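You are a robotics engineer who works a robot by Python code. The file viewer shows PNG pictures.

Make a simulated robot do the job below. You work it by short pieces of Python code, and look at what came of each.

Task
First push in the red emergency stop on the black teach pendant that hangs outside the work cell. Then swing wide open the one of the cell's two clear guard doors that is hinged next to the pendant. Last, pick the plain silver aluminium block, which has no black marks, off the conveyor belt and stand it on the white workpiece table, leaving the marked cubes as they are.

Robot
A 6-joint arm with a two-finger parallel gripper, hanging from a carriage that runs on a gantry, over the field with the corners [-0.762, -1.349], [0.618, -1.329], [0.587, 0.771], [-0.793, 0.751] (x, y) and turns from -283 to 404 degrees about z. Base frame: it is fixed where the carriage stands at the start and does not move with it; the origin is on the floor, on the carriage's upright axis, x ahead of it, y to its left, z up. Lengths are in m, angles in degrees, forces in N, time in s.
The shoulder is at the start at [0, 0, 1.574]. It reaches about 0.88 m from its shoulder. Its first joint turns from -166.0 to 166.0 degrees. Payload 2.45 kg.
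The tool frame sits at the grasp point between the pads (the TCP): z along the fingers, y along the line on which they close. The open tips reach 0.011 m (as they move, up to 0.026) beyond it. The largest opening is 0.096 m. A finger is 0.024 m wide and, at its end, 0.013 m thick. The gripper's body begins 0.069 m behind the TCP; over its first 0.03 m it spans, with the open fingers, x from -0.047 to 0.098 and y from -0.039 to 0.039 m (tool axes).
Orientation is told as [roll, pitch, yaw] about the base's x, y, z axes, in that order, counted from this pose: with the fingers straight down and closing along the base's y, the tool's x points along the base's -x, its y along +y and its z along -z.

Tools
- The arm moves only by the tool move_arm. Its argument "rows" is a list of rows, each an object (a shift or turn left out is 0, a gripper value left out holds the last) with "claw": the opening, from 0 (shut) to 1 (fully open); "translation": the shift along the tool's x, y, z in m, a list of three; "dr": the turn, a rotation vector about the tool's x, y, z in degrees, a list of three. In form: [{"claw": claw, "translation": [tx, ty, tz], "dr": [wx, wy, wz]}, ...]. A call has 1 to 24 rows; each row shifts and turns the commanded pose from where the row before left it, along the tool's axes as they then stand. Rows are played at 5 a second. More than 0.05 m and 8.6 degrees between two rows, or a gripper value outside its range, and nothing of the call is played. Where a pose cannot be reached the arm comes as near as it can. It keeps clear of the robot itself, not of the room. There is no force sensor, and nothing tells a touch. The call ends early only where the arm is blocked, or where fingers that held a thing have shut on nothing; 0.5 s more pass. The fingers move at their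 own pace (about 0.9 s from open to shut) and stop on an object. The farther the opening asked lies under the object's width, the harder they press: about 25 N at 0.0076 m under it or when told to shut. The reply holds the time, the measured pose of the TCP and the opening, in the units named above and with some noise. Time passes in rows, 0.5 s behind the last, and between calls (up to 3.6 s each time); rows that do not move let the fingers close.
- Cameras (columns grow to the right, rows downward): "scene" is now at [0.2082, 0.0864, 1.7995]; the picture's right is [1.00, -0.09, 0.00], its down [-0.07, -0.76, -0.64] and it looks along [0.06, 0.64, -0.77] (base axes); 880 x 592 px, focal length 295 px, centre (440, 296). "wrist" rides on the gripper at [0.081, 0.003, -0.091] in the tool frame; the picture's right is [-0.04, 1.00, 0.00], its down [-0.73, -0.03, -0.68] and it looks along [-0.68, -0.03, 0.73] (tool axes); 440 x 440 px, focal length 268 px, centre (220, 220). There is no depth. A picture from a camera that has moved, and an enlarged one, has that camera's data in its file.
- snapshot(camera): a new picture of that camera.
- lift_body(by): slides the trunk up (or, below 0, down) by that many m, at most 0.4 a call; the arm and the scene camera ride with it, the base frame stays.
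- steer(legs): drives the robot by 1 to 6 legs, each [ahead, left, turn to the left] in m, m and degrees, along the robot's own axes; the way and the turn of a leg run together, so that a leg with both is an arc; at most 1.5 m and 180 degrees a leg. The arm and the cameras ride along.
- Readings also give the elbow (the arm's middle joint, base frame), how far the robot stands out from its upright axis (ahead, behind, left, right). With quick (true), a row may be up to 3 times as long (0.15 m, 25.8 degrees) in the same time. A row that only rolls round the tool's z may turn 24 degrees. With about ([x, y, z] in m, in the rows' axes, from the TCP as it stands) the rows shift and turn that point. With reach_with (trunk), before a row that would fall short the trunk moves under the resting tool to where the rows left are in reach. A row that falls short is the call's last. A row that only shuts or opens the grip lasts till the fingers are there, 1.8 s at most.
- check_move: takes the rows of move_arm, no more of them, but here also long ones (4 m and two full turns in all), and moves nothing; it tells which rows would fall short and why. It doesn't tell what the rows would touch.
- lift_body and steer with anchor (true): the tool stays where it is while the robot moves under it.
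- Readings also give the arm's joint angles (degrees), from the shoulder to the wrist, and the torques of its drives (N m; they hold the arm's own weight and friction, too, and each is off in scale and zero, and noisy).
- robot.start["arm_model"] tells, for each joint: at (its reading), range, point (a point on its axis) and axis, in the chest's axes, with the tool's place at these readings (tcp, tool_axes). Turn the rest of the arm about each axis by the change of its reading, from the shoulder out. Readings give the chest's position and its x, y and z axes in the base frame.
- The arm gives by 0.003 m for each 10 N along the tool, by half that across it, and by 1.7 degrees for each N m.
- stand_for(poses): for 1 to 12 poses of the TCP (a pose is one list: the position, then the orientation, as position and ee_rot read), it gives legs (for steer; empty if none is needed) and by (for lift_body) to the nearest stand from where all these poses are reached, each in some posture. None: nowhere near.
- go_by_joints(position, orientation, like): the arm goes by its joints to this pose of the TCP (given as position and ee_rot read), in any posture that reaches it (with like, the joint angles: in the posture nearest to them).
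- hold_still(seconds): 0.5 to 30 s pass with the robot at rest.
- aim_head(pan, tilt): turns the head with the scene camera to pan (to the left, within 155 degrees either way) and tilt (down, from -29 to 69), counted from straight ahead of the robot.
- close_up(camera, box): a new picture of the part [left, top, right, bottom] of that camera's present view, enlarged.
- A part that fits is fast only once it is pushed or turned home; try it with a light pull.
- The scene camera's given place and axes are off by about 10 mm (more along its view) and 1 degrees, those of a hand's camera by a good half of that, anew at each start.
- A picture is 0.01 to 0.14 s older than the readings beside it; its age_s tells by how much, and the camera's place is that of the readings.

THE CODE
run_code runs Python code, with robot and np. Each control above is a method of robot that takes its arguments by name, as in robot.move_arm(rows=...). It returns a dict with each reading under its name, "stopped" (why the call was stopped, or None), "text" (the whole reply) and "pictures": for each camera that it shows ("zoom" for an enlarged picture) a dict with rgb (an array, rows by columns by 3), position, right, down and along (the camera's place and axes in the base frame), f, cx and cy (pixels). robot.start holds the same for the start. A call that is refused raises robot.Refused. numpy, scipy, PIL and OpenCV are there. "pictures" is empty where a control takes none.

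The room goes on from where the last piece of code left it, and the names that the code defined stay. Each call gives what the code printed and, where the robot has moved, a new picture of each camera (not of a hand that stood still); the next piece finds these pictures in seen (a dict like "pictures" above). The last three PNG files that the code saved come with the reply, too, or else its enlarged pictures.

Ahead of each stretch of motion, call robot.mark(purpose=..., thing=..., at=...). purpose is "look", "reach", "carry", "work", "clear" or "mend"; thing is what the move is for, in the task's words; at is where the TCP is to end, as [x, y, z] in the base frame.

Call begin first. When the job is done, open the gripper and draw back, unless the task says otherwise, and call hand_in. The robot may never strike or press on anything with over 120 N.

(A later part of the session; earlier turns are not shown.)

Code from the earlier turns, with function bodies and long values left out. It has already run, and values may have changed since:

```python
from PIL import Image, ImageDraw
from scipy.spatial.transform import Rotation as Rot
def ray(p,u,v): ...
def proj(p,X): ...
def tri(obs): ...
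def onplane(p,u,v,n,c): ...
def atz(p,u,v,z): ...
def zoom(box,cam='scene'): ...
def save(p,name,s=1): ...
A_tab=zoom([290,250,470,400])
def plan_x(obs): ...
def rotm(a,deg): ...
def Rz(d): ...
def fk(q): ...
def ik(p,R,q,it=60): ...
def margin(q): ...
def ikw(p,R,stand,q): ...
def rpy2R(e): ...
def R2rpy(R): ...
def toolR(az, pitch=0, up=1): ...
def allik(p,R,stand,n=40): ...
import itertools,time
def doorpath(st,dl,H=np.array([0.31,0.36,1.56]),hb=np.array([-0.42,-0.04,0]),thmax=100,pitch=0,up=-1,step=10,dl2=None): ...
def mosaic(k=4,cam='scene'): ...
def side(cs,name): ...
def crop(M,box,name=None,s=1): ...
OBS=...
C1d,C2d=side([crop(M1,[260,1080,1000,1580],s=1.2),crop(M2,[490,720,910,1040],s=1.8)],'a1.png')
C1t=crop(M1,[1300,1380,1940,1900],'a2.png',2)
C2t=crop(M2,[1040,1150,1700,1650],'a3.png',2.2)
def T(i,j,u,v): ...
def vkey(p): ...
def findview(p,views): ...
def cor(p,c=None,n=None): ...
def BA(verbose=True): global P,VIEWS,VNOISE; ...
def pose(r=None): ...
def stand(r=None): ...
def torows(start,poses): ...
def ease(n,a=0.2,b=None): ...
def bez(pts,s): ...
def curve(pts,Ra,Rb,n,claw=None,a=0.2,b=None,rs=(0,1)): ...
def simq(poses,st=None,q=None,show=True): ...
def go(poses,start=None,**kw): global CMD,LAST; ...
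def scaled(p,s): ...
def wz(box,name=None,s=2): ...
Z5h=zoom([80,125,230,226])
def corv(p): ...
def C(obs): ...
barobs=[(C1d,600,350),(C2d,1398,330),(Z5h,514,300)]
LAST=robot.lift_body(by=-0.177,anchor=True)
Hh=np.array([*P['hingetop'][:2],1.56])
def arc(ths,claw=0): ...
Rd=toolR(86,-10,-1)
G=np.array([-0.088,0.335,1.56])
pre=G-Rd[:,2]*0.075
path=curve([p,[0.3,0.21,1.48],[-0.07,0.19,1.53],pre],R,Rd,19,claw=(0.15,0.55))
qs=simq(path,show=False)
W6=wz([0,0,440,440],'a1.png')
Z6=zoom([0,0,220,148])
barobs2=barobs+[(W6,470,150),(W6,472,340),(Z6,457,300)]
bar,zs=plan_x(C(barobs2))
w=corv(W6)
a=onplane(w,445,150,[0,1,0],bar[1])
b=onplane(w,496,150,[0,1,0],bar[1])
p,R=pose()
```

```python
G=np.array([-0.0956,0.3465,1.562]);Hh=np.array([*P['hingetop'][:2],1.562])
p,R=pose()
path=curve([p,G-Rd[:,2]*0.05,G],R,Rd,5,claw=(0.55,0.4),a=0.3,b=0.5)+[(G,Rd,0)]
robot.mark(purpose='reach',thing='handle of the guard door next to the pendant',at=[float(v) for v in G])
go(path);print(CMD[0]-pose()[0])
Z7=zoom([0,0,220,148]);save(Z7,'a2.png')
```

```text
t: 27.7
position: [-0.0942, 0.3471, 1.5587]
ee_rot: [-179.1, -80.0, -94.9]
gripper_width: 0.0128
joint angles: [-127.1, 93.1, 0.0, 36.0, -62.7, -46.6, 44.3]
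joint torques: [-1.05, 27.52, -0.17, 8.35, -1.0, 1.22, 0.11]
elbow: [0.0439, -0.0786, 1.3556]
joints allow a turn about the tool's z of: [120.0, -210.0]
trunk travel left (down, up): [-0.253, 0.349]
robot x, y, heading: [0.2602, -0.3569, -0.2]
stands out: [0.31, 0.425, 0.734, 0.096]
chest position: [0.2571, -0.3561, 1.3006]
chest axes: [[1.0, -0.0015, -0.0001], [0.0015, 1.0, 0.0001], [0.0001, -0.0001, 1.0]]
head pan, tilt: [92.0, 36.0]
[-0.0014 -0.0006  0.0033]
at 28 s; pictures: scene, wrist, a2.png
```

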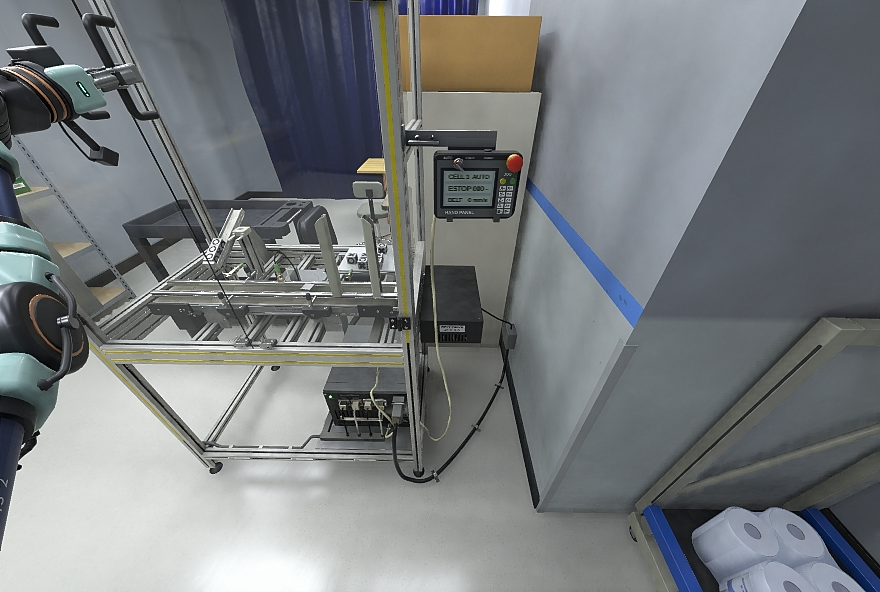

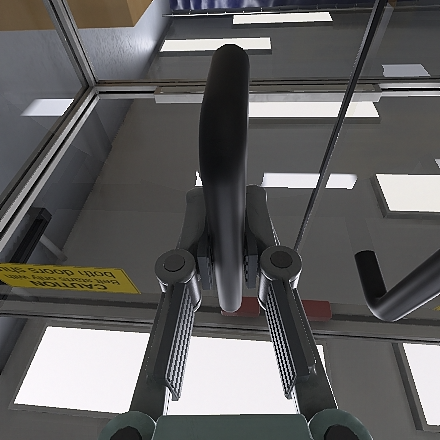

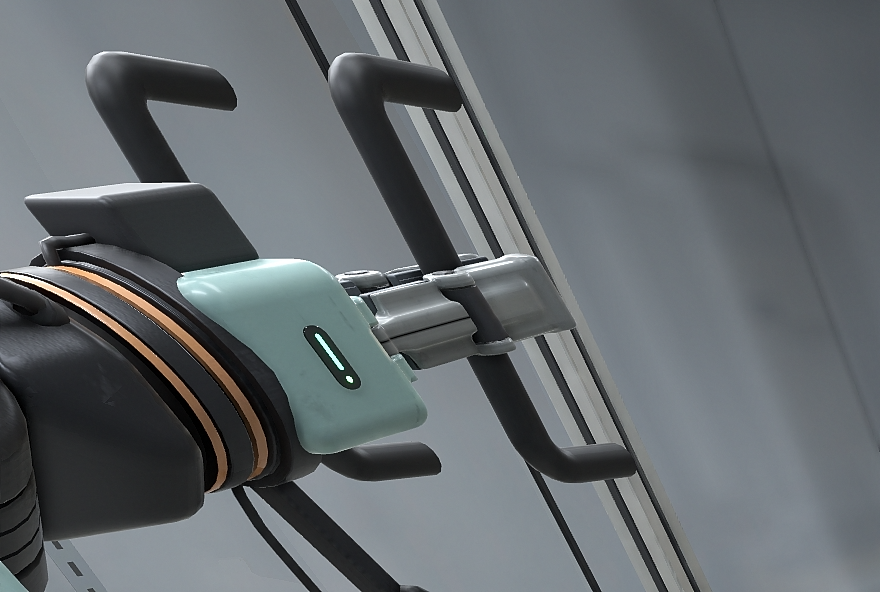

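```python
G=np.array([-0.0947,0.3475,1.5593]);Hh[2]=G[2]
path=arc([0.6,1.6,3,5.5,9,13.5,18,22.5,27,31,34])
robot.mark(purpose='work',thing='guard door hinged next to the pendant',at=[float(v) for v in arc([100])[0][0]])
go(path,start=(G,Rd))
def doorstate():
    p,R=pose();d=p-Hh;d0=G-Hh
    print('angle',(np.degrees(np.arctan2(d[1],d[0])-np.arctan2(d0[1],d0[0])))%360,'radius',np.linalg.norm(d[:2]),np.linalg.norm(d0[:2]),'err tool',R.T@(p-CMD[0]),'rot',Rot.from_matrix(CMD[1].T@R).as_rotvec(degrees=True))
doorstate()
```

```text
t: 30.9
position: [-0.0051, 0.1157, 1.559]
ee_rot: [-179.2, -80.2, -60.9]
gripper_width: 0.0128
joint angles: [-118.4, 70.4, 0.0, 120.7, 1.6, -91.4, 0.2]
joint torques: [-0.9, 24.91, -0.15, 3.91, 0.17, 3.68, -0.04]
elbow: [0.0934, -0.0541, 1.2176]
joints allow a turn about the tool's z of: [170.0, -170.0]
trunk travel left (down, up): [-0.253, 0.349]
robot x, y, heading: [0.2602, -0.3569, -0.2]
stands out: [0.31, 0.292, 0.506, 0.094]
chest position: [0.2573, -0.3565, 1.3006]
chest axes: [[1.0, -0.0014, 0.0002], [0.0014, 1.0, -0.0004], [-0.0002, 0.0004, 1.0]]
head pan, tilt: [92.0, 36.0]
angle 33.68395824783113 radius 0.4292350650535427 0.42849697410980403 err tool [0.0007 0.0011 0.0021] rot [ 0.0866  0.2011 -0.1533]
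at 31 s; pictures: scene, wrist
```

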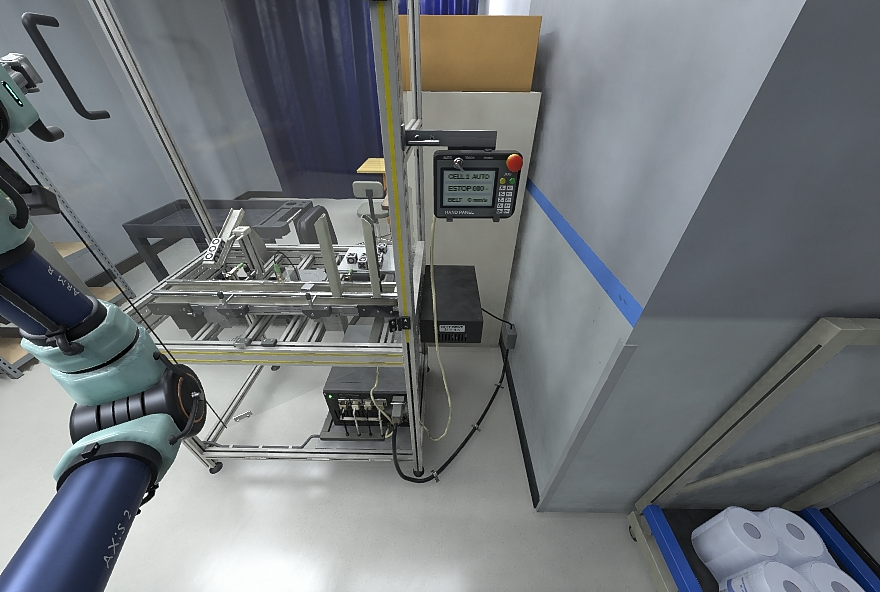

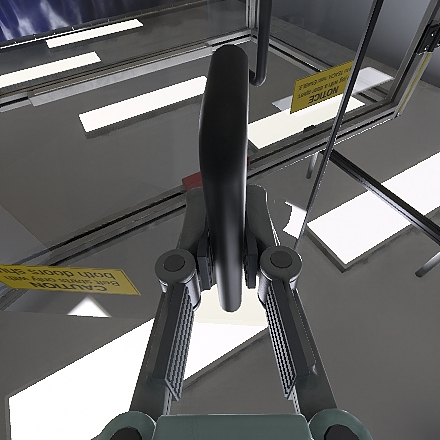

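```python
Z8=zoom([0,200,300,592])
def armpts(q,st):
    t,R,pts,axs=fk(q);H=Rz(st[3]);return H@t+st[:3],H@R,pts@H.T+st[:3],axs@H.T
t,R,pts,axs=armpts(np.array(LAST['joint angles']),stand())
im=Image.fromarray(Z8['rgb']).resize((1760,1184));d=ImageDraw.Draw(im);zc=scaled(cor(Z8),2)
def circle(c,a,r,n=40):
    a=a/np.linalg.norm(a);u=np.cross(a,[0.1,0.2,1]);u/=np.linalg.norm(u);v=np.cross(a,u)
    return [c+r*(np.cos(t)*u+np.sin(t)*v) for t in np.linspace(0,2*np.pi,n)]
for off,col in ((-0.06,'red'),(0,'yellow'),(0.06,'lime')):
    d.line([tuple(proj(zc,x)) for x in circle(pts[3]+off*axs[3],axs[3],0.055)],fill=col)
for s in (0.5,0.75): d.line([tuple(proj(zc,x)) for x in circle(pts[1]+s*(pts[3]-pts[1]),pts[3]-pts[1],0.05)],fill='orange')
for s in (0.3,0.55): d.line([tuple(proj(zc,x)) for x in circle(pts[3]+s*(pts[5]-pts[3]),pts[5]-pts[3],0.045)],fill='magenta')
im.save('a1.png');print(pts[3],LAST['elbow'])
```

```text
[ 0.0933 -0.0522  1.2161] [0.0934, -0.0541, 1.2176]
at 31 s; pictures: a1.png
```

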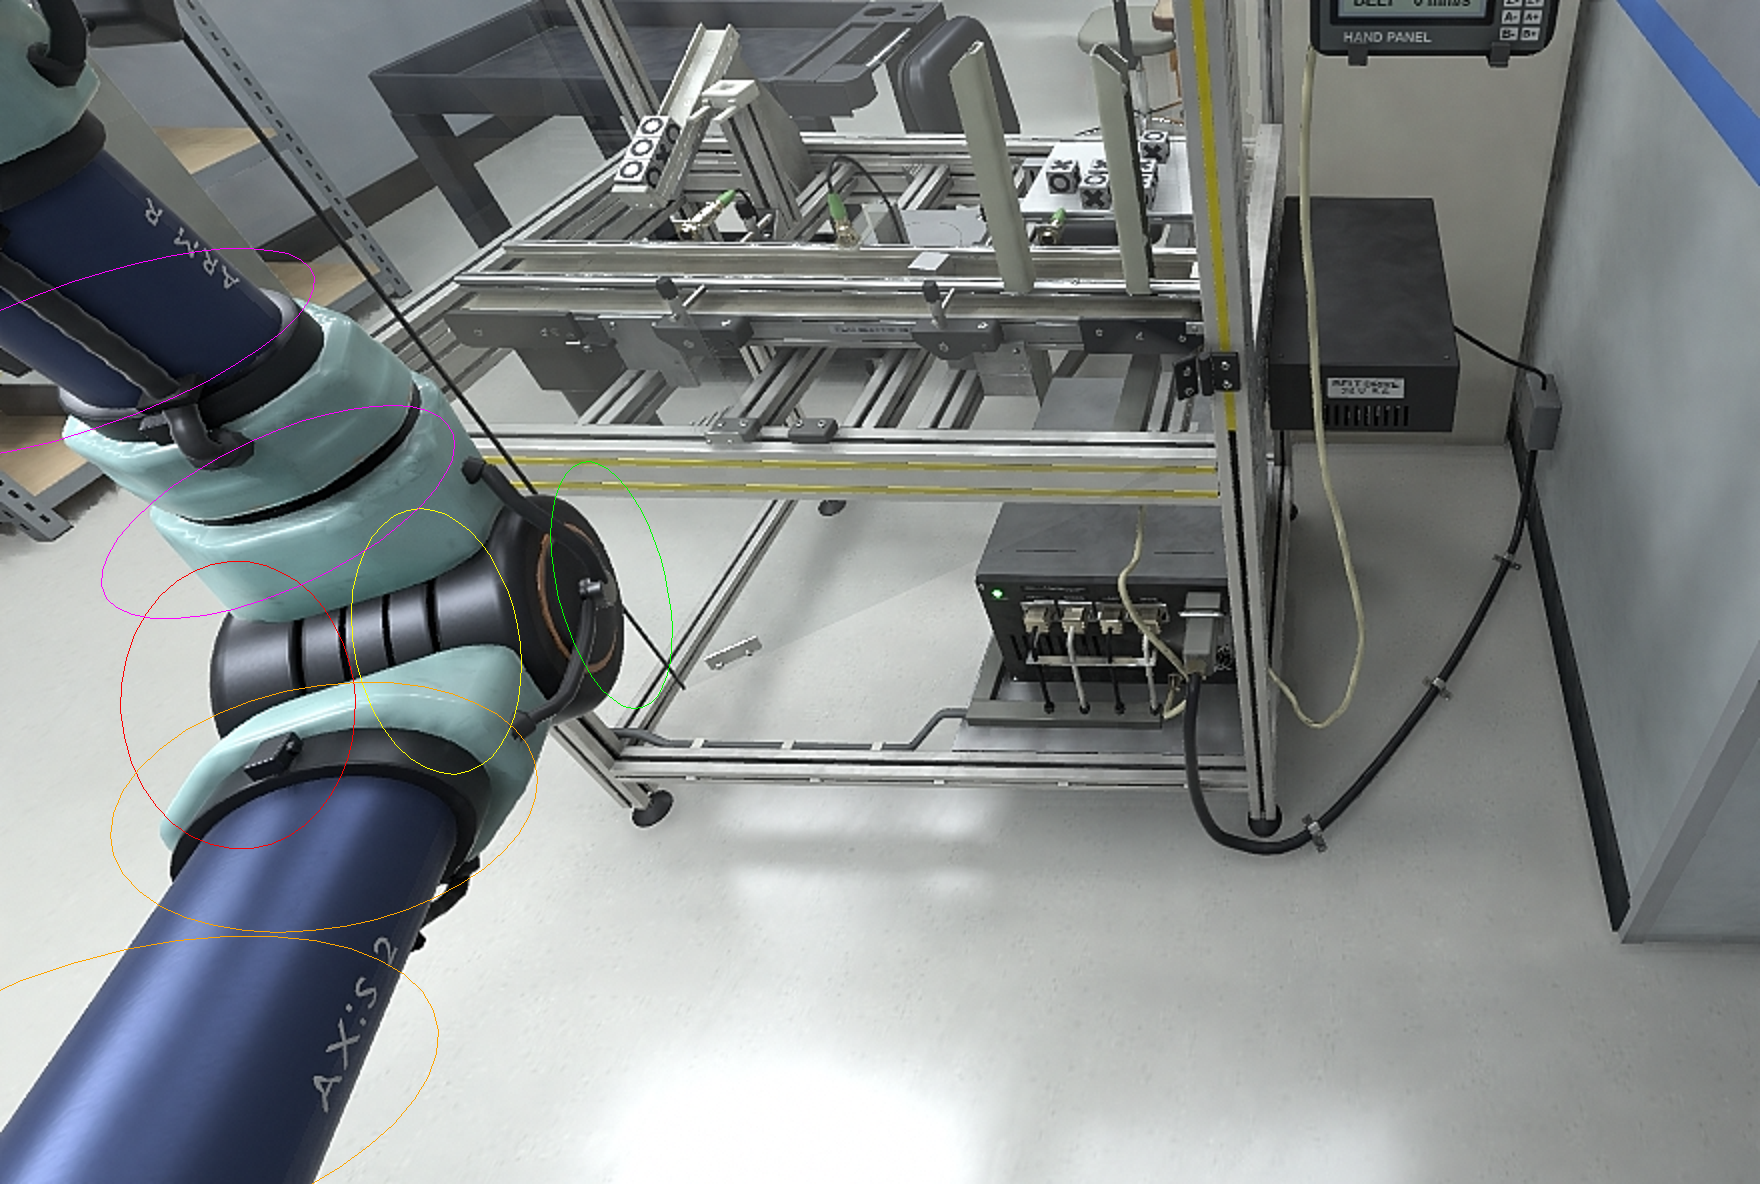

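```python
path=arc(34+55*ease(14,0.2,0.3))
print(robot.check_move(rows=torows(CMD,path+arc([92,95,98,100])))['text'])
go(path,start=CMD);doorstate()
if LAST['stopped'] is None and np.linalg.norm(pose()[0]-CMD[0])<0.005:
    go(arc([90.5,92,93.5,95,96.5,98,99.2,100]),start=CMD);doorstate()
```

```text
every row is in reach
t: 34.0
position: [0.3578, -0.0477, 1.5599]
ee_rot: [-179.2, -80.2, -5.8]
gripper_width: 0.0128
joint angles: [-42.6, 72.3, 0.0, 98.7, 133.3, -86.4, -6.8]
joint torques: [-1.18, 25.92, -0.17, 1.52, 0.32, 6.39, 0.09]
elbow: [0.5134, -0.1207, 1.2281]
joints allow a turn about the tool's z of: [170.0, -160.0]
trunk travel left (down, up): [-0.253, 0.349]
robot x, y, heading: [0.2602, -0.3569, -0.2]
stands out: [0.363, 0.097, 0.341, 0.098]
chest position: [0.2577, -0.3591, 1.3012]
chest axes: [[1.0, -0.0015, -0.0001], [0.0015, 1.0, -0.0007], [0.0001, 0.0007, 1.0]]
head pan, tilt: [92.0, 36.0]
angle 88.92439747530278 radius 0.4292256841729903 0.42849697410980403 err tool [-0.0005  0.0008  0.0005] rot [-0.0119  0.201  -0.1361]
t: 35.9
position: [0.4401, -0.0351, 1.5605]
ee_rot: [-179.3, -80.2, 5.4]
gripper_width: 0.0128
joint angles: [-41.0, 79.2, 0.0, 73.1, 144.6, -103.0, -16.0]
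joint torques: [-0.33, 29.28, -0.17, 4.27, 1.18, 5.42, 0.12]
elbow: [0.5254, -0.1276, 1.2681]
joints allow a turn about the tool's z of: [180.0, -150.0]
trunk travel left (down, up): [-0.253, 0.349]
robot x, y, heading: [0.2602, -0.3569, -0.2]
stands out: [0.447, 0.097, 0.397, 0.098]
chest position: [0.2576, -0.3589, 1.3014]
chest axes: [[1.0, -0.0015, -0.0003], [0.0015, 1.0, -0.0006], [0.0003, 0.0006, 1.0]]
head pan, tilt: [92.0, 36.0]
angle 100.05121593587783 radius 0.429573034902567 0.42849697410980403 err tool [-0.0013  0.001  -0.0003] rot [-0.1089  0.2006 -0.1019]
at 36 s; pictures: scene, wrist
```

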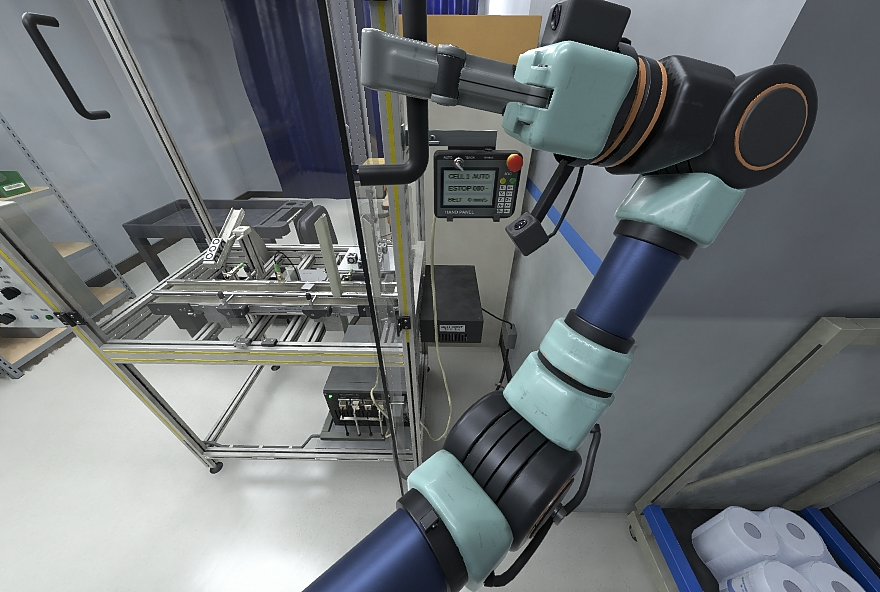

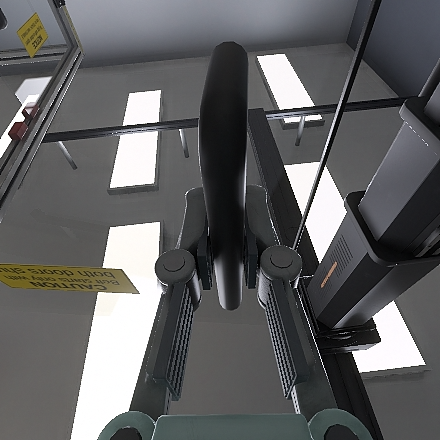

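```python
S9=seen['scene'];sc=cor(S9);p,R=pose()
def tl(u,v,y=0): 
    n=R[:,1];return R.T@(onplane(sc,u,v,n,n@p+y)-p)
sg=np.sign((sc['position']-p)@R[:,1]);print(sg)
for nm,u,v,y in [('tip top',363,29,0.015),('tip bot',364,88,0.015),('pivot top',450,46,0.02),('pivot bot',444,105,0.02),('cam a',505,228,0),('cam b',526,256,0),('cam c',549,238,0),('cam d',528,211,0),('arm root',572,160,0),('body bot',533,151,0.039),('body top',556,43,0.039),('body back top',634,55,0.039),('box',562,0,0.02),('box back',632,8,0.02),('wrist c',775,125,0.045),('wrist r',817,105,0.035)]:
    print(nm,tl(u,v,y*sg))
Z8s=scaled(Z8,2)
print('knob',tri(C([(C1t,405,862),(C2t,586,584),(Z8s,931,286)])))
print('knob far',tri(C([(C1t,502,446),(A_tab,376,293)])),atz(corv(C1t),502,446,1.0))
print('sensor2',tri(C([(C1t,708,411),(C2t,900,320)])),tri(C([(C1t,731,518),(C2t,901,381)])))
print('bracket FR',tri(C([(C1t,142,664),(C2t,394,469)])))
print('post FR top',tri(C([(C1t,199,457),(C2t,463,340)])))
for k in ['blkFL','blkFR','blkBR','blkBL','cubeL','cubeFO','cubeBO','tabBL','railscrew','up1','up1b','up2','sensortop','cabletop','doorcorner']: print(k,P[k])
c1=corv(C1t)
print('table',[atz(c1,u,v,P['tabBL'][2]) for u,v in [(622,71),(1184,79),(1216,418),(660,412)]])
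print('rails',[atz(c1,u,v,P['railscrew'][2]) for u,v in [(350,733),(350,770),(350,573),(350,606)]])
```

```text
1.0
tip top [-0.0103  0.015   0.0262]
tip bot [0.015 0.015 0.025]
pivot top [-0.0115  0.02   -0.0194]
pivot bot [ 0.015   0.02   -0.0211]
cam a [ 0.0906 -0.     -0.0883]
cam b [ 0.1131 -0.     -0.1151]
cam c [ 0.0938 -0.     -0.129 ]
cam d [ 0.074  -0.     -0.1025]
arm root [ 0.0327 -0.     -0.1216]
body bot [ 0.0275  0.039  -0.075 ]
body top [-0.0204  0.039  -0.0688]
body back top [-0.0234  0.039  -0.1107]
box [-0.0394  0.02   -0.0721]
box back [-0.0436  0.02   -0.11  ]
wrist c [-0.0093  0.045  -0.2082]
wrist r [-0.0236  0.035  -0.2371]
knob (array([0.0229, 0.4996, 0.9979]), [array([ 0.1, -0.8]), array([1.4, 0.9]), array([-0.7, -0.2])])
knob far (array([0.0218, 0.6846, 0.9673]), [array([ 1.2, -0.5]), array([-0.5,  0.3])]) [0.0284 0.6621 1.    ]
sensor2 (array([0.1061, 0.6971, 0.9769]), [array([-0.6,  0.5]), array([ 0.4, -0.4])]) (array([0.1218, 0.6405, 0.9887]), [array([0., 0.]), array([-0.2, -0. ])])
bracket FR (array([-0.0904,  0.5705,  0.9928]), [array([ 0.4, -0.2]), array([-0.5,  0.1])])
post FR top (array([-0.0942,  0.66  ,  0.9901]), [array([ 1.3, -0.7]), array([-1.2,  0.5])])
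blkFL [-0.0358  0.5692  0.9717]
blkFR [-0.0034  0.5652  0.9722]
blkBR [0.0021 0.5964 0.9748]
blkBL [-0.0308  0.6009  0.9739]
cubeL [0.0941 0.7613 1.0057]
cubeFO [0.1463 0.7239 1.0057]
cubeBO [0.1971 0.8486 1.0057]
tabBL [0.0438 0.8918 0.9699]
railscrew [0.1603 0.5534 0.9689]
up1 [0.0872 0.5312 1.2236]
up1b [0.0861 0.5636 1.2232]
up2 [0.2484 0.5347 1.2233]
sensortop [-0.105   0.5869  1.0598]
cabletop [-0.0988  0.6302  1.0812]
doorcorner [-0.1399  0.3836  0.8681]
table [array([0.0442, 0.8919, 0.9699]), array([0.3171, 0.8963, 0.9699]), array([0.3189, 0.7061, 0.9699]), array([0.0854, 0.7011, 0.9699])]
rails [array([-0.0137,  0.5596,  0.9689]), array([-0.0106,  0.5457,  0.9689]), array([-0.0283,  0.6241,  0.9689]), array([-0.0251,  0.6102,  0.9689])]
at 36 s; pictures: none, as the robot has not moved
```

```python
def spheres(q,st,w=0.06):
    t,R,pts,axs=armpts(q,st);S=[]
    sh,el,j4,wr=pts[1],pts[3],pts[4],pts[5]
    S.append((*sh,0.09))
    for s,r in ((.2,.05),(.35,.04),(.5,.04),(.62,.04),(.75,.05),(.87,.052),(1,.06)): S.append((*(sh+s*(el-sh)),r))
    S.append((*(el+0.05*axs[3]),0.025))
    for s,r in ((0,.052),(.25,.05),(.45,.04),(.6,.04),(.78,.05),(1,.056)): S.append((*(j4+s*(wr-j4)),r))
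    S.append((*((el+j4)/2),0.055))
    S.append((*(wr+0.045*axs[5]),0.022))
    for x,y,z,r in [(0,0,-.17,.045),(0,0,-.13,.045),(0,0,-.092,.048),(-.03,0,-.09,.03),(.093,0,-.108,.027),(.06,0,-.115,.014)]: S.append((*(t+R@[x,y,z]),r))
    na=len(S)
    for sg in (1,-1):
        for z in (-.05,-.02,0.01): S.append((*(t+R@[0,sg*(w/2+0.009),z]),0.014))
    return np.array(S),na
BOX={'ldoor':([-0.65,0.38,0.86],[-0.142,0.39,1.83]),'lhandle':([-0.2,0.334,1.49],[-0.18,0.385,1.64]),
'up1':([0.085,0.528,0.9],[0.118,0.567,1.226]),'up2':([0.217,0.53,0.9],[0.252,0.57,1.226]),
'sensor':([-0.122,0.57,0.9],[-0.088,0.69,1.085]),'knob':([0.011,0.488,0.9],[0.035,0.512,1.0]),
'cubeL':([0.076,0.743,0.97],[0.113,0.78,1.006]),'cubes':([0.128,0.705,0.97],[0.22,0.785,1.006]),'cubeB':([0.179,0.83,0.97],[0.216,0.867,1.006]),
'post':([0.33,0.38,0],[0.375,0.43,1.87]),'side':([0.33,0.38,0.8],[0.375,1.1,1.87]),'beam':([-0.65,0.385,1.83],[0.37,0.43,1.875]),'sill':([-0.65,0.385,0],[0.37,1.1,0.885]),
'pendant':([0.38,0.34,1.3],[0.62,0.43,1.48]),'wall':([0.88,0.24,0],[2,2,3]),'cart':([1.2,-0.8,0],[2,0.3,1.3]),'back':([-0.65,1.03,0.8],[0.37,1.1,1.87])}
DOORANG=100.5
def clear(q,st,w=0.06,skipf=()):
    S,na=spheres(q,st,w);out={}
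    for k,(lo,hi) in BOX.items():
        Sx=S[:na] if k in skipf else S
        d=np.linalg.norm(np.maximum(0,np.maximum(lo-Sx[:,:3],Sx[:,:3]-hi)),axis=1)-Sx[:,3];out[k]=d.min()
    X=(S[:,:3]-[0.3325,0.381,0])@Rz(DOORANG)
    for k,(lo,hi) in {'rdoor':([-0.475,0,0.86],[0,0.01,1.83]),'rhandle':([-0.436,-0.045,1.49],[-0.42,0,1.64])}.items():
        Sx=X[:na] if k in skipf else X
        out[k]=(np.linalg.norm(np.maximum(0,np.maximum(lo-Sx,Sx-hi)),axis=1)-S[:len(Sx),3]).min()
    k=min(out,key=out.get);return out[k],k,out
def ppplan(tau,yawP,pl):
    Rg=toolR(82,90-tau,-1);Rq=toolR(yawP,90-tau,-1)
    g=np.array([-0.017,0.583,0.958])-Rg[:,2]*0.015;e=np.array([pl[0],pl[1],0.987])-Rq[:,2]*0.015
    return [(g+[0,-0.02,0.09],Rg),(g,Rg),(g+[0,0,0.08],Rg),(np.array([0.0,0.70,1.07]),Rg),(e+[0,0,0.07],Rq),(e,Rq)]
res=[];t0=time.time()
for tau in (0,10,15,20):
  res=[]
  for x,y,z in itertools.product([-0.11,-0.08,-0.05],[0.17,0.2,0.23,0.26],[1.35,1.4,1.45,1.5,1.55]):
    st=(x,y,z,0);q=np.array([-80,20,0,100,0,-90,0.]);mm=99;cc=(9,'')
    for p_,R_ in ppplan(tau,82,(0.10,0.84)):
        q,e=ikw(p_,R_,st,q)
        if e>1e-3: mm=-99;break
        mm=min(mm,margin(q),q[3]-20);o=clear(q,st,skipf=('sensor','cubeL','cubes','cubeB','knob'))[2]
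        cc=min([cc]+[(round(float(o[k]),3),k) for k in ('up1','ldoor','lhandle')])
    if mm>4: res.append((cc,round(float(mm)),x,y,z))
  res.sort(reverse=True);print(tau,res[:8])
print(time.time()-t0)
```

```text
0 []
10 [((0.023, 'ldoor'), 9, -0.08, 0.26, 1.55), ((0.014, 'up1'), 12, -0.05, 0.26, 1.55)]
15 [((0.017, 'up1'), 5, -0.05, 0.23, 1.55), ((0.012, 'up1'), 18, -0.08, 0.26, 1.55), ((0.008, 'up1'), 8, -0.08, 0.26, 1.5), ((0.007, 'ldoor'), 7, -0.11, 0.23, 1.5), ((0.005, 'up1'), 8, -0.08, 0.23, 1.5), ((0.002, 'ldoor'), 15, -0.11, 0.26, 1.55), ((0.002, 'ldoor'), 7, -0.11, 0.26, 1.5), ((-0.0, 'up1'), 18, -0.05, 0.26, 1.55)]
20 [((0.014, 'up1'), 13, -0.08, 0.23, 1.55), ((0.01, 'up1'), 20, -0.08, 0.26, 1.55), ((0.009, 'ldoor'), 14, -0.11, 0.23, 1.5), ((0.008, 'up1'), 12, -0.08, 0.26, 1.5), ((0.008, 'ldoor'), 21, -0.11, 0.26, 1.55), ((0.006, 'up1'), 14, -0.08, 0.23, 1.5), ((0.006, 'up1'), 12, -0.08, 0.2, 1.5), ((0.003, 'ldoor'), 14, -0.11, 0.26, 1.5)]
4.66477108001709
at 36 s; pictures: none, as the robot has not moved
```

```python
def evalp(p_,R_,st,w=0.06):
    q,e=ikw(p_,R_,st,np.array([-80+st[3],20,0,100,0,-90,0.]))
    if e>1e-3: return -99,-1,'',q
    o=clear(q,st,w,skipf=('sensor','cubeL','cubes','cubeB','knob'))[2]
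    k=min(('up1','ldoor','lhandle','sensor','knob','cubeL','cubes'),key=o.get)
    return min(margin(q),q[3]-20),o[k],k,q
BL=np.array([-0.017,0.583,0.958])
for tau in (0,10,20):
    Rg=toolR(82,90-tau,-1);print('pick',tau,[(st,np.round(evalp(BL-Rg[:,2]*0.015,Rg,st)[:2],3),evalp(BL-Rg[:,2]*0.015,Rg,st)[2]) for st in [(-0.06,0.26,1.6,0),(-0.03,0.26,1.6,0),(-0.05,0.15,1.5,0)]])
res=[]
for tau,yaw in itertools.product((0,10,15,20,25),(82,65,50)):
  res=[]
  Rq=toolR(yaw,90-tau,-1);e=np.array([0.09,0.835,0.987])-Rq[:,2]*0.015
  for x,y,z in itertools.product([-0.09,-0.07,-0.05,-0.03],[0.23,0.26],[1.45,1.5,1.55,1.6,1.64]):
    m,c,k,q=evalp(e,Rq,(x,y,z,0))
    if m>4: res.append((round(float(c),3),k,round(float(m)),x,y,z))
  res.sort(reverse=True);print(tau,yaw,res[:4])
```

```text
pick 0 [((-0.06, 0.26, 1.6, 0), array([27.628,  0.023]), 'sensor'), ((-0.03, 0.26, 1.6, 0), array([27.597,  0.023]), 'sensor'), ((-0.05, 0.15, 1.5, 0), array([13.257,  0.023]), 'sensor')]
pick 10 [((-0.06, 0.26, 1.6, 0), array([38.234,  0.021]), 'sensor'), ((-0.03, 0.26, 1.6, 0), array([38.191,  0.021]), 'sensor'), ((-0.05, 0.15, 1.5, 0), array([21.48 ,  0.021]), 'sensor')]
pick 20 [((-0.06, 0.26, 1.6, 0), array([48.423,  0.022]), 'sensor'), ((-0.03, 0.26, 1.6, 0), array([48.158,  0.022]), 'sensor'), ((-0.05, 0.15, 1.5, 0), array([31.961,  0.022]), 'sensor')]
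0 82 [(0.038, 'up1', 6, -0.07, 0.26, 1.5), (0.024, 'up1', 12, -0.05, 0.26, 1.5), (0.021, 'up1', 20, -0.09, 0.26, 1.45), (0.012, 'up1', 15, -0.03, 0.26, 1.5)]
0 65 [(0.038, 'up1', 6, -0.07, 0.26, 1.5), (0.024, 'up1', 12, -0.05, 0.26, 1.5), (0.021, 'up1', 20, -0.09, 0.26, 1.45), (0.012, 'up1', 15, -0.03, 0.26, 1.5)]
0 50 [(0.038, 'up1', 6, -0.07, 0.26, 1.5), (0.024, 'up1', 12, -0.05, 0.26, 1.5), (0.021, 'up1', 20, -0.09, 0.26, 1.45), (0.012, 'up1', 15, -0.03, 0.26, 1.5)]
10 82 [(0.027, 'lhandle', 13, -0.09, 0.26, 1.55), (0.021, 'up1', 18, -0.07, 0.26, 1.55), (0.021, 'up1', 11, -0.09, 0.23, 1.5), (0.02, 'up1', 30, -0.09, 0.26, 1.5)]
10 65 [(0.029, 'up1', 11, -0.09, 0.23, 1.5), (0.028, 'up1', 25, -0.09, 0.26, 1.45), (0.028, 'up1', 17, -0.07, 0.26, 1.55), (0.027, 'lhandle', 30, -0.09, 0.26, 1.5)]
10 50 [(0.038, 'up1', 8, -0.09, 0.23, 1.5), (0.036, 'up1', 15, -0.07, 0.26, 1.55), (0.033, 'lhandle', 25, -0.09, 0.26, 1.45), (0.031, 'up1', 25, -0.09, 0.23, 1.45)]
15 82 [(0.03, 'up1', 9, -0.05, 0.26, 1.6), (0.023, 'up1', 8, -0.07, 0.23, 1.55), (0.021, 'up1', 13, -0.03, 0.26, 1.6), (0.02, 'up1', 24, -0.09, 0.26, 1.55)]
15 65 [(0.04, 'up1', 8, -0.05, 0.26, 1.6), (0.033, 'up1', 7, -0.07, 0.23, 1.55), (0.03, 'up1', 12, -0.03, 0.26, 1.6), (0.029, 'up1', 27, -0.09, 0.26, 1.45)]
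15 50 [(0.043, 'cubeL', 5, -0.03, 0.26, 1.6), (0.038, 'up1', 5, -0.05, 0.23, 1.55), (0.035, 'up1', 32, -0.09, 0.23, 1.45), (0.035, 'up1', 21, -0.09, 0.23, 1.5)]
20 82 [(0.027, 'lhandle', 12, -0.09, 0.26, 1.6), (0.023, 'up1', 17, -0.07, 0.26, 1.6), (0.02, 'up1', 39, -0.09, 0.26, 1.5), (0.02, 'up1', 32, -0.09, 0.26, 1.55)]
20 65 [(0.036, 'cubeL', 16, -0.07, 0.26, 1.6), (0.035, 'up1', 16, -0.09, 0.23, 1.55), (0.033, 'up1', 30, -0.09, 0.26, 1.45), (0.032, 'up1', 32, -0.09, 0.23, 1.5)]
20 50 [(0.038, 'up1', 38, -0.07, 0.26, 1.5), (0.038, 'up1', 31, -0.07, 0.26, 1.55), (0.038, 'cubeL', 34, -0.09, 0.23, 1.45), (0.038, 'cubeL', 29, -0.09, 0.23, 1.5)]
25 82 [(0.018, 'up1', 8, -0.03, 0.26, 1.64), (0.017, 'up1', 21, -0.09, 0.26, 1.6), (0.014, 'up1', 43, -0.09, 0.26, 1.5), (0.014, 'up1', 37, -0.09, 0.26, 1.55)]
25 65 [(0.031, 'up1', 24, -0.07, 0.26, 1.6), (0.031, 'cubeL', 38, -0.09, 0.23, 1.5), (0.031, 'cubeL', 38, -0.09, 0.23, 1.45), (0.031, 'cubeL', 34, -0.09, 0.26, 1.45)]
25 50 [(0.034, 'cubeL', 41, -0.07, 0.26, 1.5), (0.034, 'cubeL', 40, -0.05, 0.26, 1.5), (0.034, 'cubeL', 38, -0.05, 0.23, 1.5), (0.034, 'cubeL', 37, -0.05, 0.26, 1.55)]
at 36 s; pictures: none, as the robot has not moved
```

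```python
pD,RD=CMD
Rr=toolR(171,-5,-1)
pr=pD-RD[:,2]*0.055+np.array([0.003,-0.025,-0.01])
rel=[(pD,RD,0.55)]+curve([pD,pD-RD[:,2]*0.045,pr],RD,Rr,5,claw=0.6,a=0.3,b=0.3)
qs=simq(rel)
print([ (round(clear(q,stand(),0.052)[0],3),clear(q,stand(),0.052)[1]) for q in qs])
print(robot.check_move(rows=torows(CMD,rel))['text'])
def legfor(s0,s1):
    th=np.radians(s1[2]-s0[2]);d=Rz(-s0[2])[:2,:2]@(np.array(s1[:2])-s0[:2])
    V=np.eye(2) if abs(th)<1e-6 else np.array([[np.sin(th),-(1-np.cos(th))],[1-np.cos(th),np.sin(th)]])/th
    a=np.linalg.solve(V,d);return [float(a[0]),float(a[1]),float(s1[2]-s0[2])]
def legpath(s0,legs,n=8):
    out=[];s=np.array(s0,float)
    for a,l,t in legs:
        for k in range(n):
            s=s+np.r_[Rz(s[2]+t/n/2)[:2,:2]@[a/n,l/n],t/n];out.append(s.copy())
    return out
st=stand();s0=[st[0],st[1],st[3]]
way=[s0,[0.17,-0.39,-30],[-0.06,-0.33,-30]]
legs=[legfor(a,b) for a,b in zip(way,way[1:])];print(legs)
for s in legpath(s0,legs):
    sx=(s[0],s[1],st[2],s[2]);print(np.round(s,2),np.round(armpts(qs[-1],sx)[0],2),clear(qs[-1],sx)[:2])
tA,RA=armpts(qs[-1],sx)[:2];q=qs[-1]
for z in (1.35,1.45,1.55): q,e=ikw(tA,RA,(sx[0],sx[1],z,sx[3]),q);print(z,np.round(q),margin(q))
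```

```text
[ 0.439 -0.034  1.559] [ -41.   79.    0.   73.  145. -103.  -16.] m 12 e 0.0 elb [ 0.52 -0.13  1.27] wr [ 0.66 -0.01  1.52]
[ 0.445 -0.034  1.558] [ -40.   79.    0.   72.  144. -104.  -16.] m 11 e 0.0 elb [ 0.53 -0.13  1.27] wr [ 0.66 -0.02  1.52]
[ 0.463 -0.034  1.554] [ -38.   80.    0.   71.  142. -105.  -18.] m 10 e 0.0 elb [ 0.54 -0.14  1.28] wr [ 0.68 -0.03  1.52]
[ 0.48  -0.038  1.549] [ -35.   80.    0.   70.  140. -107.  -19.] m 8 e 0.0 elb [ 0.55 -0.16  1.28] wr [ 0.7  -0.05  1.52]
[ 0.493 -0.049  1.542] [ -32.   80.    0.   71.  139. -107.  -19.] m 8 e 0.0 elb [ 0.56 -0.17  1.27] wr [ 0.71 -0.08  1.52]
[ 0.496 -0.053  1.54 ] [ -31.   79.    0.   73.  138. -107.  -18.] m 8 e 0.0 elb [ 0.56 -0.18  1.27] wr [ 0.71 -0.09  1.52]
[(np.float64(0.003), 'rdoor'), (np.float64(0.008), 'rdoor'), (np.float64(0.011), 'rhandle'), (np.float64(0.014), 'rhandle'), (np.float64(0.023), 'rhandle'), (np.float64(0.025), 'rhandle')]
every row is in reach
[[-0.07740240414989794, -0.053374404474551516, -29.91405639518804], [-0.2291858428704209, -0.06303847577293367, 0.0]]
[ 0.25 -0.37 -3.83] [ 0.51 -0.08  1.54] (np.float64(0.034661249236626314), 'rhandle')
[ 0.24 -0.37 -7.56] [ 0.51 -0.1   1.54] (np.float64(0.048285119776617105), 'rhandle')
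[  0.23  -0.38 -11.3 ] [ 0.52 -0.12  1.54] (np.float64(0.06682445937506709), 'rhandle')
[  0.22  -0.38 -15.04] [ 0.53 -0.15  1.54] (np.float64(0.08756816525377972), 'rhandle')
[  0.2   -0.38 -18.78] [ 0.53 -0.17  1.54] (np.float64(0.10934433170350086), 'rhandle')
[  0.19  -0.39 -22.52] [ 0.53 -0.2   1.54] (np.float64(0.12816552894001493), 'rdoor')
[  0.18  -0.39 -26.26] [ 0.53 -0.22  1.54] (np.float64(0.14446036705941226), 'rdoor')
[  0.17  -0.39 -30.  ] [ 0.53 -0.24  1.54] (np.float64(0.1618176377383547), 'rdoor')
[  0.14  -0.38 -30.  ] [ 0.5  -0.24  1.54] (np.float64(0.13657427093632443), 'rdoor')
[  0.11  -0.38 -30.  ] [ 0.47 -0.23  1.54] (np.float64(0.11327531338054496), 'rdoor')
[  0.08  -0.37 -30.  ] [ 0.44 -0.22  1.54] (np.float64(0.09319619734032643), 'rdoor')
[  0.05  -0.36 -30.  ] [ 0.41 -0.21  1.54] (np.float64(0.07832320493751989), 'rdoor')
[  0.03  -0.35 -30.  ] [ 0.39 -0.21  1.54] (np.float64(0.06866627215697743), 'rdoor')
[ -0.    -0.35 -30.  ] [ 0.36 -0.2   1.54] (np.float64(0.06897331280246859), 'rdoor')
[ -0.03  -0.34 -30.  ] [ 0.33 -0.19  1.54] (np.float64(0.07927943890537256), 'rdoor')
[ -0.06  -0.33 -30.  ] [ 0.3  -0.18  1.54] (np.float64(0.09129201739201162), 'rdoor')
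1.35 [ -31.   72.    0.   78.  138. -108.  -20.] 7.143087345689722
1.45 [ -31.   59.    0.   85.  136. -113.  -24.] 2.389909153139243
1.55 [ -31.   47.    0.   86.  133. -120.  -32.] -4.734972707857835
at 36 s; pictures: scene, wrist
```

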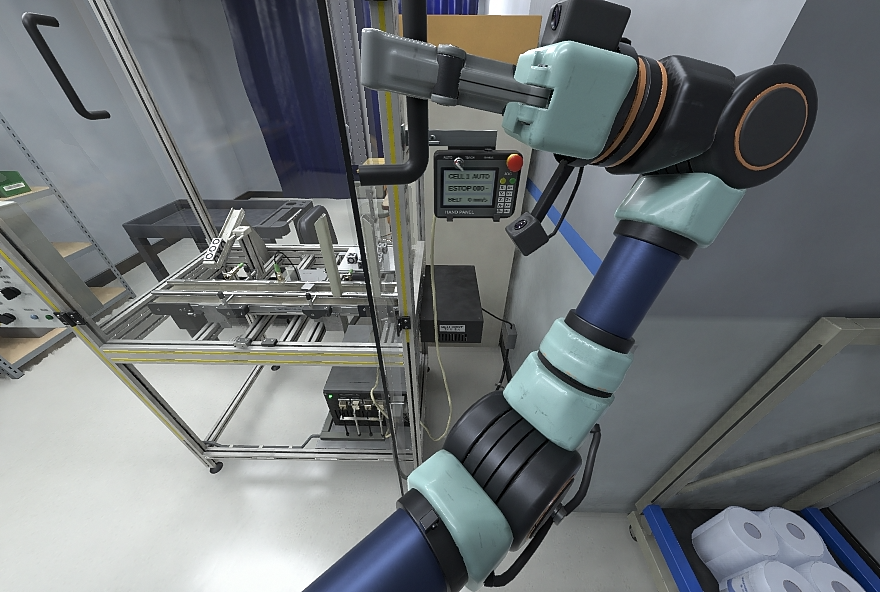

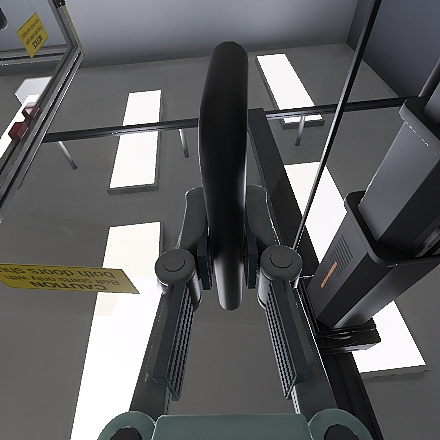

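```python
Rr=toolR(150,8,-1)
pr=np.array([0.52,-0.06,1.40])
p1=pD-RD[:,2]*0.045;R1=Rz(-7)@RD
rel=[(pD,RD,0.55),(pD-RD[:,2]*0.008,Rz(-1)@RD,0.55),(pD-RD[:,2]*0.024,Rz(-3.5)@RD,0.58),(p1,R1,0.6)]+curve([p1,p1+[0.04,-0.005,-0.015],pr],R1,Rr,7,claw=0.62,a=0.01,b=0.3)
qs=simq(rel)
print([ (round(float(clear(q,stand(),0.052)[0]),3),clear(q,stand(),0.052)[1]) for q in qs])
print(robot.check_move(rows=torows(CMD,rel))['text'])
way=[s0,[0.17,-0.38,-30],[-0.06,-0.31,-30]]
legs=[legfor(a,b) for a,b in zip(way,way[1:])];print(legs)
for s in legpath(s0,legs):
    sx=(s[0],s[1],st[2],s[2]);print(np.round(s,2),np.round(armpts(qs[-1],sx)[0],2),clear(qs[-1],sx)[:2])
tA,RA=armpts(qs[-1],sx)[:2];q=qs[-1]
for z in (1.35,1.45,1.55): q,e=ikw(tA,RA,(sx[0],sx[1],z,sx[3]),q);print(z,np.round(q),margin(q))
```

```text
[ 0.439 -0.034  1.559] [ -41.   79.    0.   73.  145. -103.  -16.] m 12 e 0.0 elb [ 0.52 -0.13  1.27] wr [ 0.66 -0.01  1.52]
[ 0.447 -0.033  1.558] [ -40.   79.    0.   72.  144. -104.  -17.] m 11 e 0.0 elb [ 0.53 -0.13  1.27] wr [ 0.66 -0.01  1.52]
[ 0.463 -0.032  1.555] [ -39.   80.    0.   70.  143. -105.  -18.] m 10 e 0.0 elb [ 0.54 -0.14  1.27] wr [ 0.68 -0.02  1.52]
[ 0.484 -0.03   1.551] [ -36.   80.    0.   67.  142. -106.  -20.] m 9 e 0.0 elb [ 0.54 -0.15  1.28] wr [ 0.7  -0.03  1.51]
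[ 0.503 -0.034  1.533] [ -33.   80.    0.   67.  139. -109.  -21.] m 6 e 0.0 elb [ 0.55 -0.17  1.27] wr [ 0.72 -0.06  1.51]
[ 0.512 -0.039  1.507] [ -31.   77.    0.   71.  135. -110.  -21.] m 5 e 0.0 elb [ 0.56 -0.18  1.26] wr [ 0.73 -0.08  1.49]
[ 0.517 -0.045  1.481] [ -28.   73.    0.   76.  132. -111.  -21.] m 4 e 0.0 elb [ 0.57 -0.19  1.23] wr [ 0.73 -0.1   1.48]
[ 0.519 -0.05   1.453] [ -26.   70.    0.   81.  129. -111.  -21.] m 4 e 0.0 elb [ 0.57 -0.21  1.21] wr [ 0.73 -0.13  1.46]
[ 0.52  -0.055  1.426] [ -24.   66.    0.   87.  125. -112.  -21.] m 3 e 0.0 elb [ 0.57 -0.22  1.19] wr [ 0.72 -0.15  1.45]
[ 0.52  -0.059  1.407] [ -23.   63.    0.   92.  123. -112.  -21.] m 3 e 0.0 elb [ 0.56 -0.23  1.17] wr [ 0.71 -0.16  1.43]
[ 0.52 -0.06  1.4 ] [ -23.   62.    0.   93.  122. -112.  -21.] m 3 e 0.0 elb [ 0.56 -0.23  1.17] wr [ 0.71 -0.17  1.43]
[(0.003, 'rdoor'), (0.01, 'rdoor'), (0.013, 'rhandle'), (0.016, 'rhandle'), (0.03, 'rhandle'), (0.037, 'rhandle'), (0.042, 'rhandle'), (0.054, 'rhandle'), (0.063, 'rdoor'), (0.062, 'rdoor'), (0.061, 'rdoor')]
every row is in reach
[[-0.08002755278819766, -0.04360652588836314, -29.91405639518804], [-0.2341858428704209, -0.05437822173508928, 0.0]]
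[ 0.25 -0.36 -3.83] [ 0.53 -0.08  1.4 ] (np.float64(0.06924982055254364), 'rdoor')
[ 0.24 -0.37 -7.56] [ 0.54 -0.11  1.4 ] (np.float64(0.08253099389959292), 'rdoor')
[  0.23  -0.37 -11.3 ] [ 0.54 -0.13  1.4 ] (np.float64(0.09766710491666075), 'rdoor')
[  0.22  -0.38 -15.04] [ 0.55 -0.15  1.4 ] (np.float64(0.11394938069965545), 'rdoor')
[  0.2   -0.38 -18.78] [ 0.55 -0.18  1.4 ] (np.float64(0.13093490472908065), 'rdoor')
[  0.19  -0.38 -22.52] [ 0.55 -0.2   1.4 ] (np.float64(0.14834240193367862), 'rdoor')
[  0.18  -0.38 -26.26] [ 0.55 -0.23  1.4 ] (np.float64(0.16598626797118643), 'rdoor')
[  0.17  -0.38 -30.  ] [ 0.55 -0.25  1.4 ] (np.float64(0.18373824592212376), 'rdoor')
[  0.14  -0.37 -30.  ] [ 0.52 -0.24  1.4 ] (np.float64(0.16435296642286812), 'rdoor')
[  0.11  -0.36 -30.  ] [ 0.49 -0.23  1.4 ] (np.float64(0.14147217116005056), 'rdoor')
[  0.08  -0.35 -30.  ] [ 0.46 -0.23  1.4 ] (np.float64(0.11751798100858511), 'rdoor')
[  0.05  -0.35 -30.  ] [ 0.43 -0.22  1.4 ] (np.float64(0.09658305770744918), 'rdoor')
[  0.03  -0.34 -30.  ] [ 0.4  -0.21  1.4 ] (np.float64(0.0805669084447367), 'rdoor')
[ -0.    -0.33 -30.  ] [ 0.37 -0.2   1.4 ] (np.float64(0.06954638186159365), 'rdoor')
[ -0.03  -0.32 -30.  ] [ 0.35 -0.19  1.4 ] (np.float64(0.06844331926014109), 'rdoor')
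[ -0.06  -0.31 -30.  ] [ 0.32 -0.18  1.4 ] (np.float64(0.0777608514514543), 'rdoor')
1.35 [ -23.   56.    0.   96.  120. -114.  -25.] 0.8704644856966581
1.45 [ -23.   43.    0.   97.  116. -119.  -35.] -4.148845598884435
1.55 [ -23.   34.    0.   94.  108. -124.  -50.] -9.170361956224866
at 36 s; pictures: scene, wrist
```

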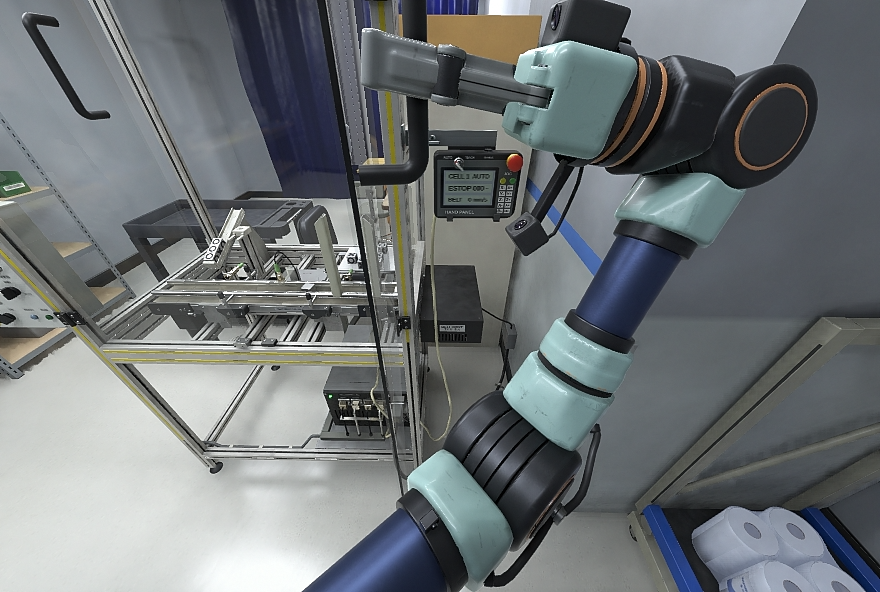

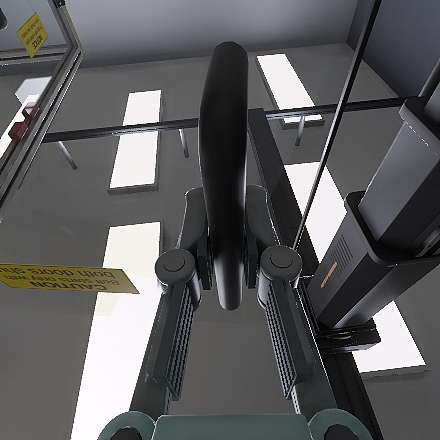

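```python
Rr=toolR(128,8,-1)
pr=np.array([0.55,-0.025,1.40])
rel=[(pD,RD,0.55),(pD-RD[:,2]*0.008,Rz(-1)@RD,0.55),(pD-RD[:,2]*0.024,Rz(-3.5)@RD,0.55),(p1,R1,0.55)]+curve([p1,p1+[0.05,0.003,-0.02],pr],R1,Rr,8,claw=0.6,a=0.01,b=0.3)
qs=simq(rel,show=False);mm=min(margin(q) for q in qs)
cl=[round(float(clear(q,stand(),0.052)[0]),3) for q in qs];print(mm,cl)
way=[s0,[0.17,-0.385,-30],[-0.06,-0.36,-30]]
legs=[legfor(a,b) for a,b in zip(way,way[1:])]
print([round(float(clear(qs[-1],(s[0],s[1],st[2],s[2]))[0]),3) for s in legpath(s0,legs)])
sx=(-0.06,-0.36,st[2],-30);tA,RA=armpts(qs[-1],sx)[:2];q=qs[-1]
for z in (1.35,1.45,1.55): q,e=ikw(tA,RA,(sx[0],sx[1],z,sx[3]),q);print(z,np.round(q),margin(q))
ck=robot.check_move(rows=torows(CMD,rel))['text'];print(ck)
if mm>4 and margin(q)>3 and min(cl[1:])>0.007 and ck.startswith('every'):
    robot.mark(purpose='clear',thing='guard door hinged next to the pendant',at=[float(v) for v in pr])
    go(rel,start=CMD)
```

```text
7.705386468748941 [0.003, 0.01, 0.013, 0.016, 0.025, 0.033, 0.038, 0.044, 0.058, 0.077, 0.09, 0.09]
[0.092, 0.099, 0.109, 0.121, 0.136, 0.152, 0.168, 0.186, 0.166, 0.148, 0.135, 0.125, 0.12, 0.112, 0.104, 0.1]
1.35 [ -21.   53.    0.  104.  103. -104.  -23.] 10.891112322436797
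1.45 [ -21.   40.    0.  106.  100. -106.  -34.] 8.608160988861528
1.55 [ -21.   29.    0.  102.   95. -108.  -49.] 6.694297930389425
every row is in reach
t: 39.1
position: [0.55, -0.023, 1.4034]
ee_rot: [-1.3, -82.0, 129.1]
gripper_width: 0.0577
joint angles: [-20.6, 60.4, 0.0, 101.3, 104.0, -103.0, -18.2]
joint torques: [-0.85, 20.87, -0.14, 3.96, 0.19, 1.58, 0.06]
elbow: [0.5613, -0.242, 1.1586]
joints allow a turn about the tool's z of: [190.0, -150.0]
trunk travel left (down, up): [-0.253, 0.349]
robot x, y, heading: [0.2602, -0.3569, -0.2]
stands out: [0.485, 0.094, 0.378, 0.094]
chest position: [0.2567, -0.3572, 1.3018]
chest axes: [[1.0, -0.0015, 0.0], [0.0015, 1.0, 0.0], [0.0, 0.0, 1.0]]
head pan, tilt: [92.0, 36.0]
at 39 s; pictures: scene, wrist
```

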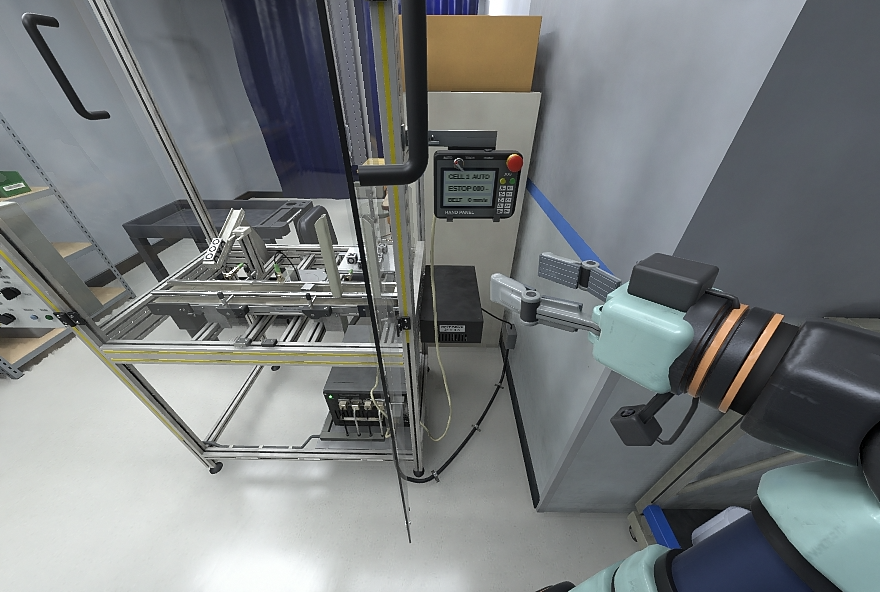

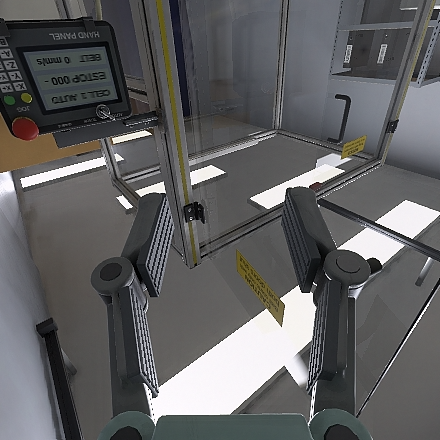

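```python
st=stand();s0=[st[0],st[1],st[3]]
way=[s0,[0.17,-0.38,-30],[-0.06,-0.355,-30]]
legs=[legfor(a,b) for a,b in zip(way,way[1:])]
robot.mark(purpose='reach',thing='plain silver aluminium block',at=[float(v) for v in tA])
LAST=robot.steer(legs=legs);print(LAST['text'])
if LAST['stopped'] is None:
    LAST=robot.lift_body(by=0.25,anchor=True);print(LAST['text'])
```

```text
t: 42.5
position: [0.3621, -0.2203, 1.404]
ee_rot: [-1.8, -81.9, 98.7]
gripper_width: 0.0577
joint angles: [-20.6, 60.5, 0.0, 101.1, 104.1, -103.2, -18.2]
joint torques: [-0.97, 21.05, -0.33, 3.85, 0.3, 1.62, 0.07]
elbow: [0.2623, -0.4136, 1.1605]
trunk travel left (down, up): [-0.255, 0.347]
robot x, y, heading: [-0.0598, -0.3531, -31.3]
stands out: [0.485, 0.094, 0.378, 0.094]
chest position: [-0.0603, -0.3537, 1.2998]
chest axes: [[0.8566, -0.516, -0.0001], [0.516, 0.8566, -0.0001], [0.0001, 0.0, 1.0]]
head pan, tilt: [92.0, 36.0]
t: 46.7
position: [0.3627, -0.2199, 1.4036]
ee_rot: [-1.7, -81.9, 98.7]
gripper_width: 0.0577
joint angles: [-20.6, 29.3, 0.0, 102.4, 95.6, -108.4, -48.9]
joint torques: [-1.01, 17.72, -0.06, 6.91, 0.89, 1.24, 0.09]
elbow: [0.143, -0.394, 1.2625]
trunk travel left (down, up): [-0.505, 0.097]
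robot x, y, heading: [-0.0603, -0.353, -31.3]
stands out: [0.492, 0.094, 0.378, 0.094]
chest position: [-0.0597, -0.3546, 1.5501]
chest axes: [[0.8566, -0.5159, 0.0], [0.5159, 0.8566, 0.0], [0.0, 0.0, 1.0]]
head pan, tilt: [92.0, 36.0]
at 47 s; pictures: scene, wrist
```

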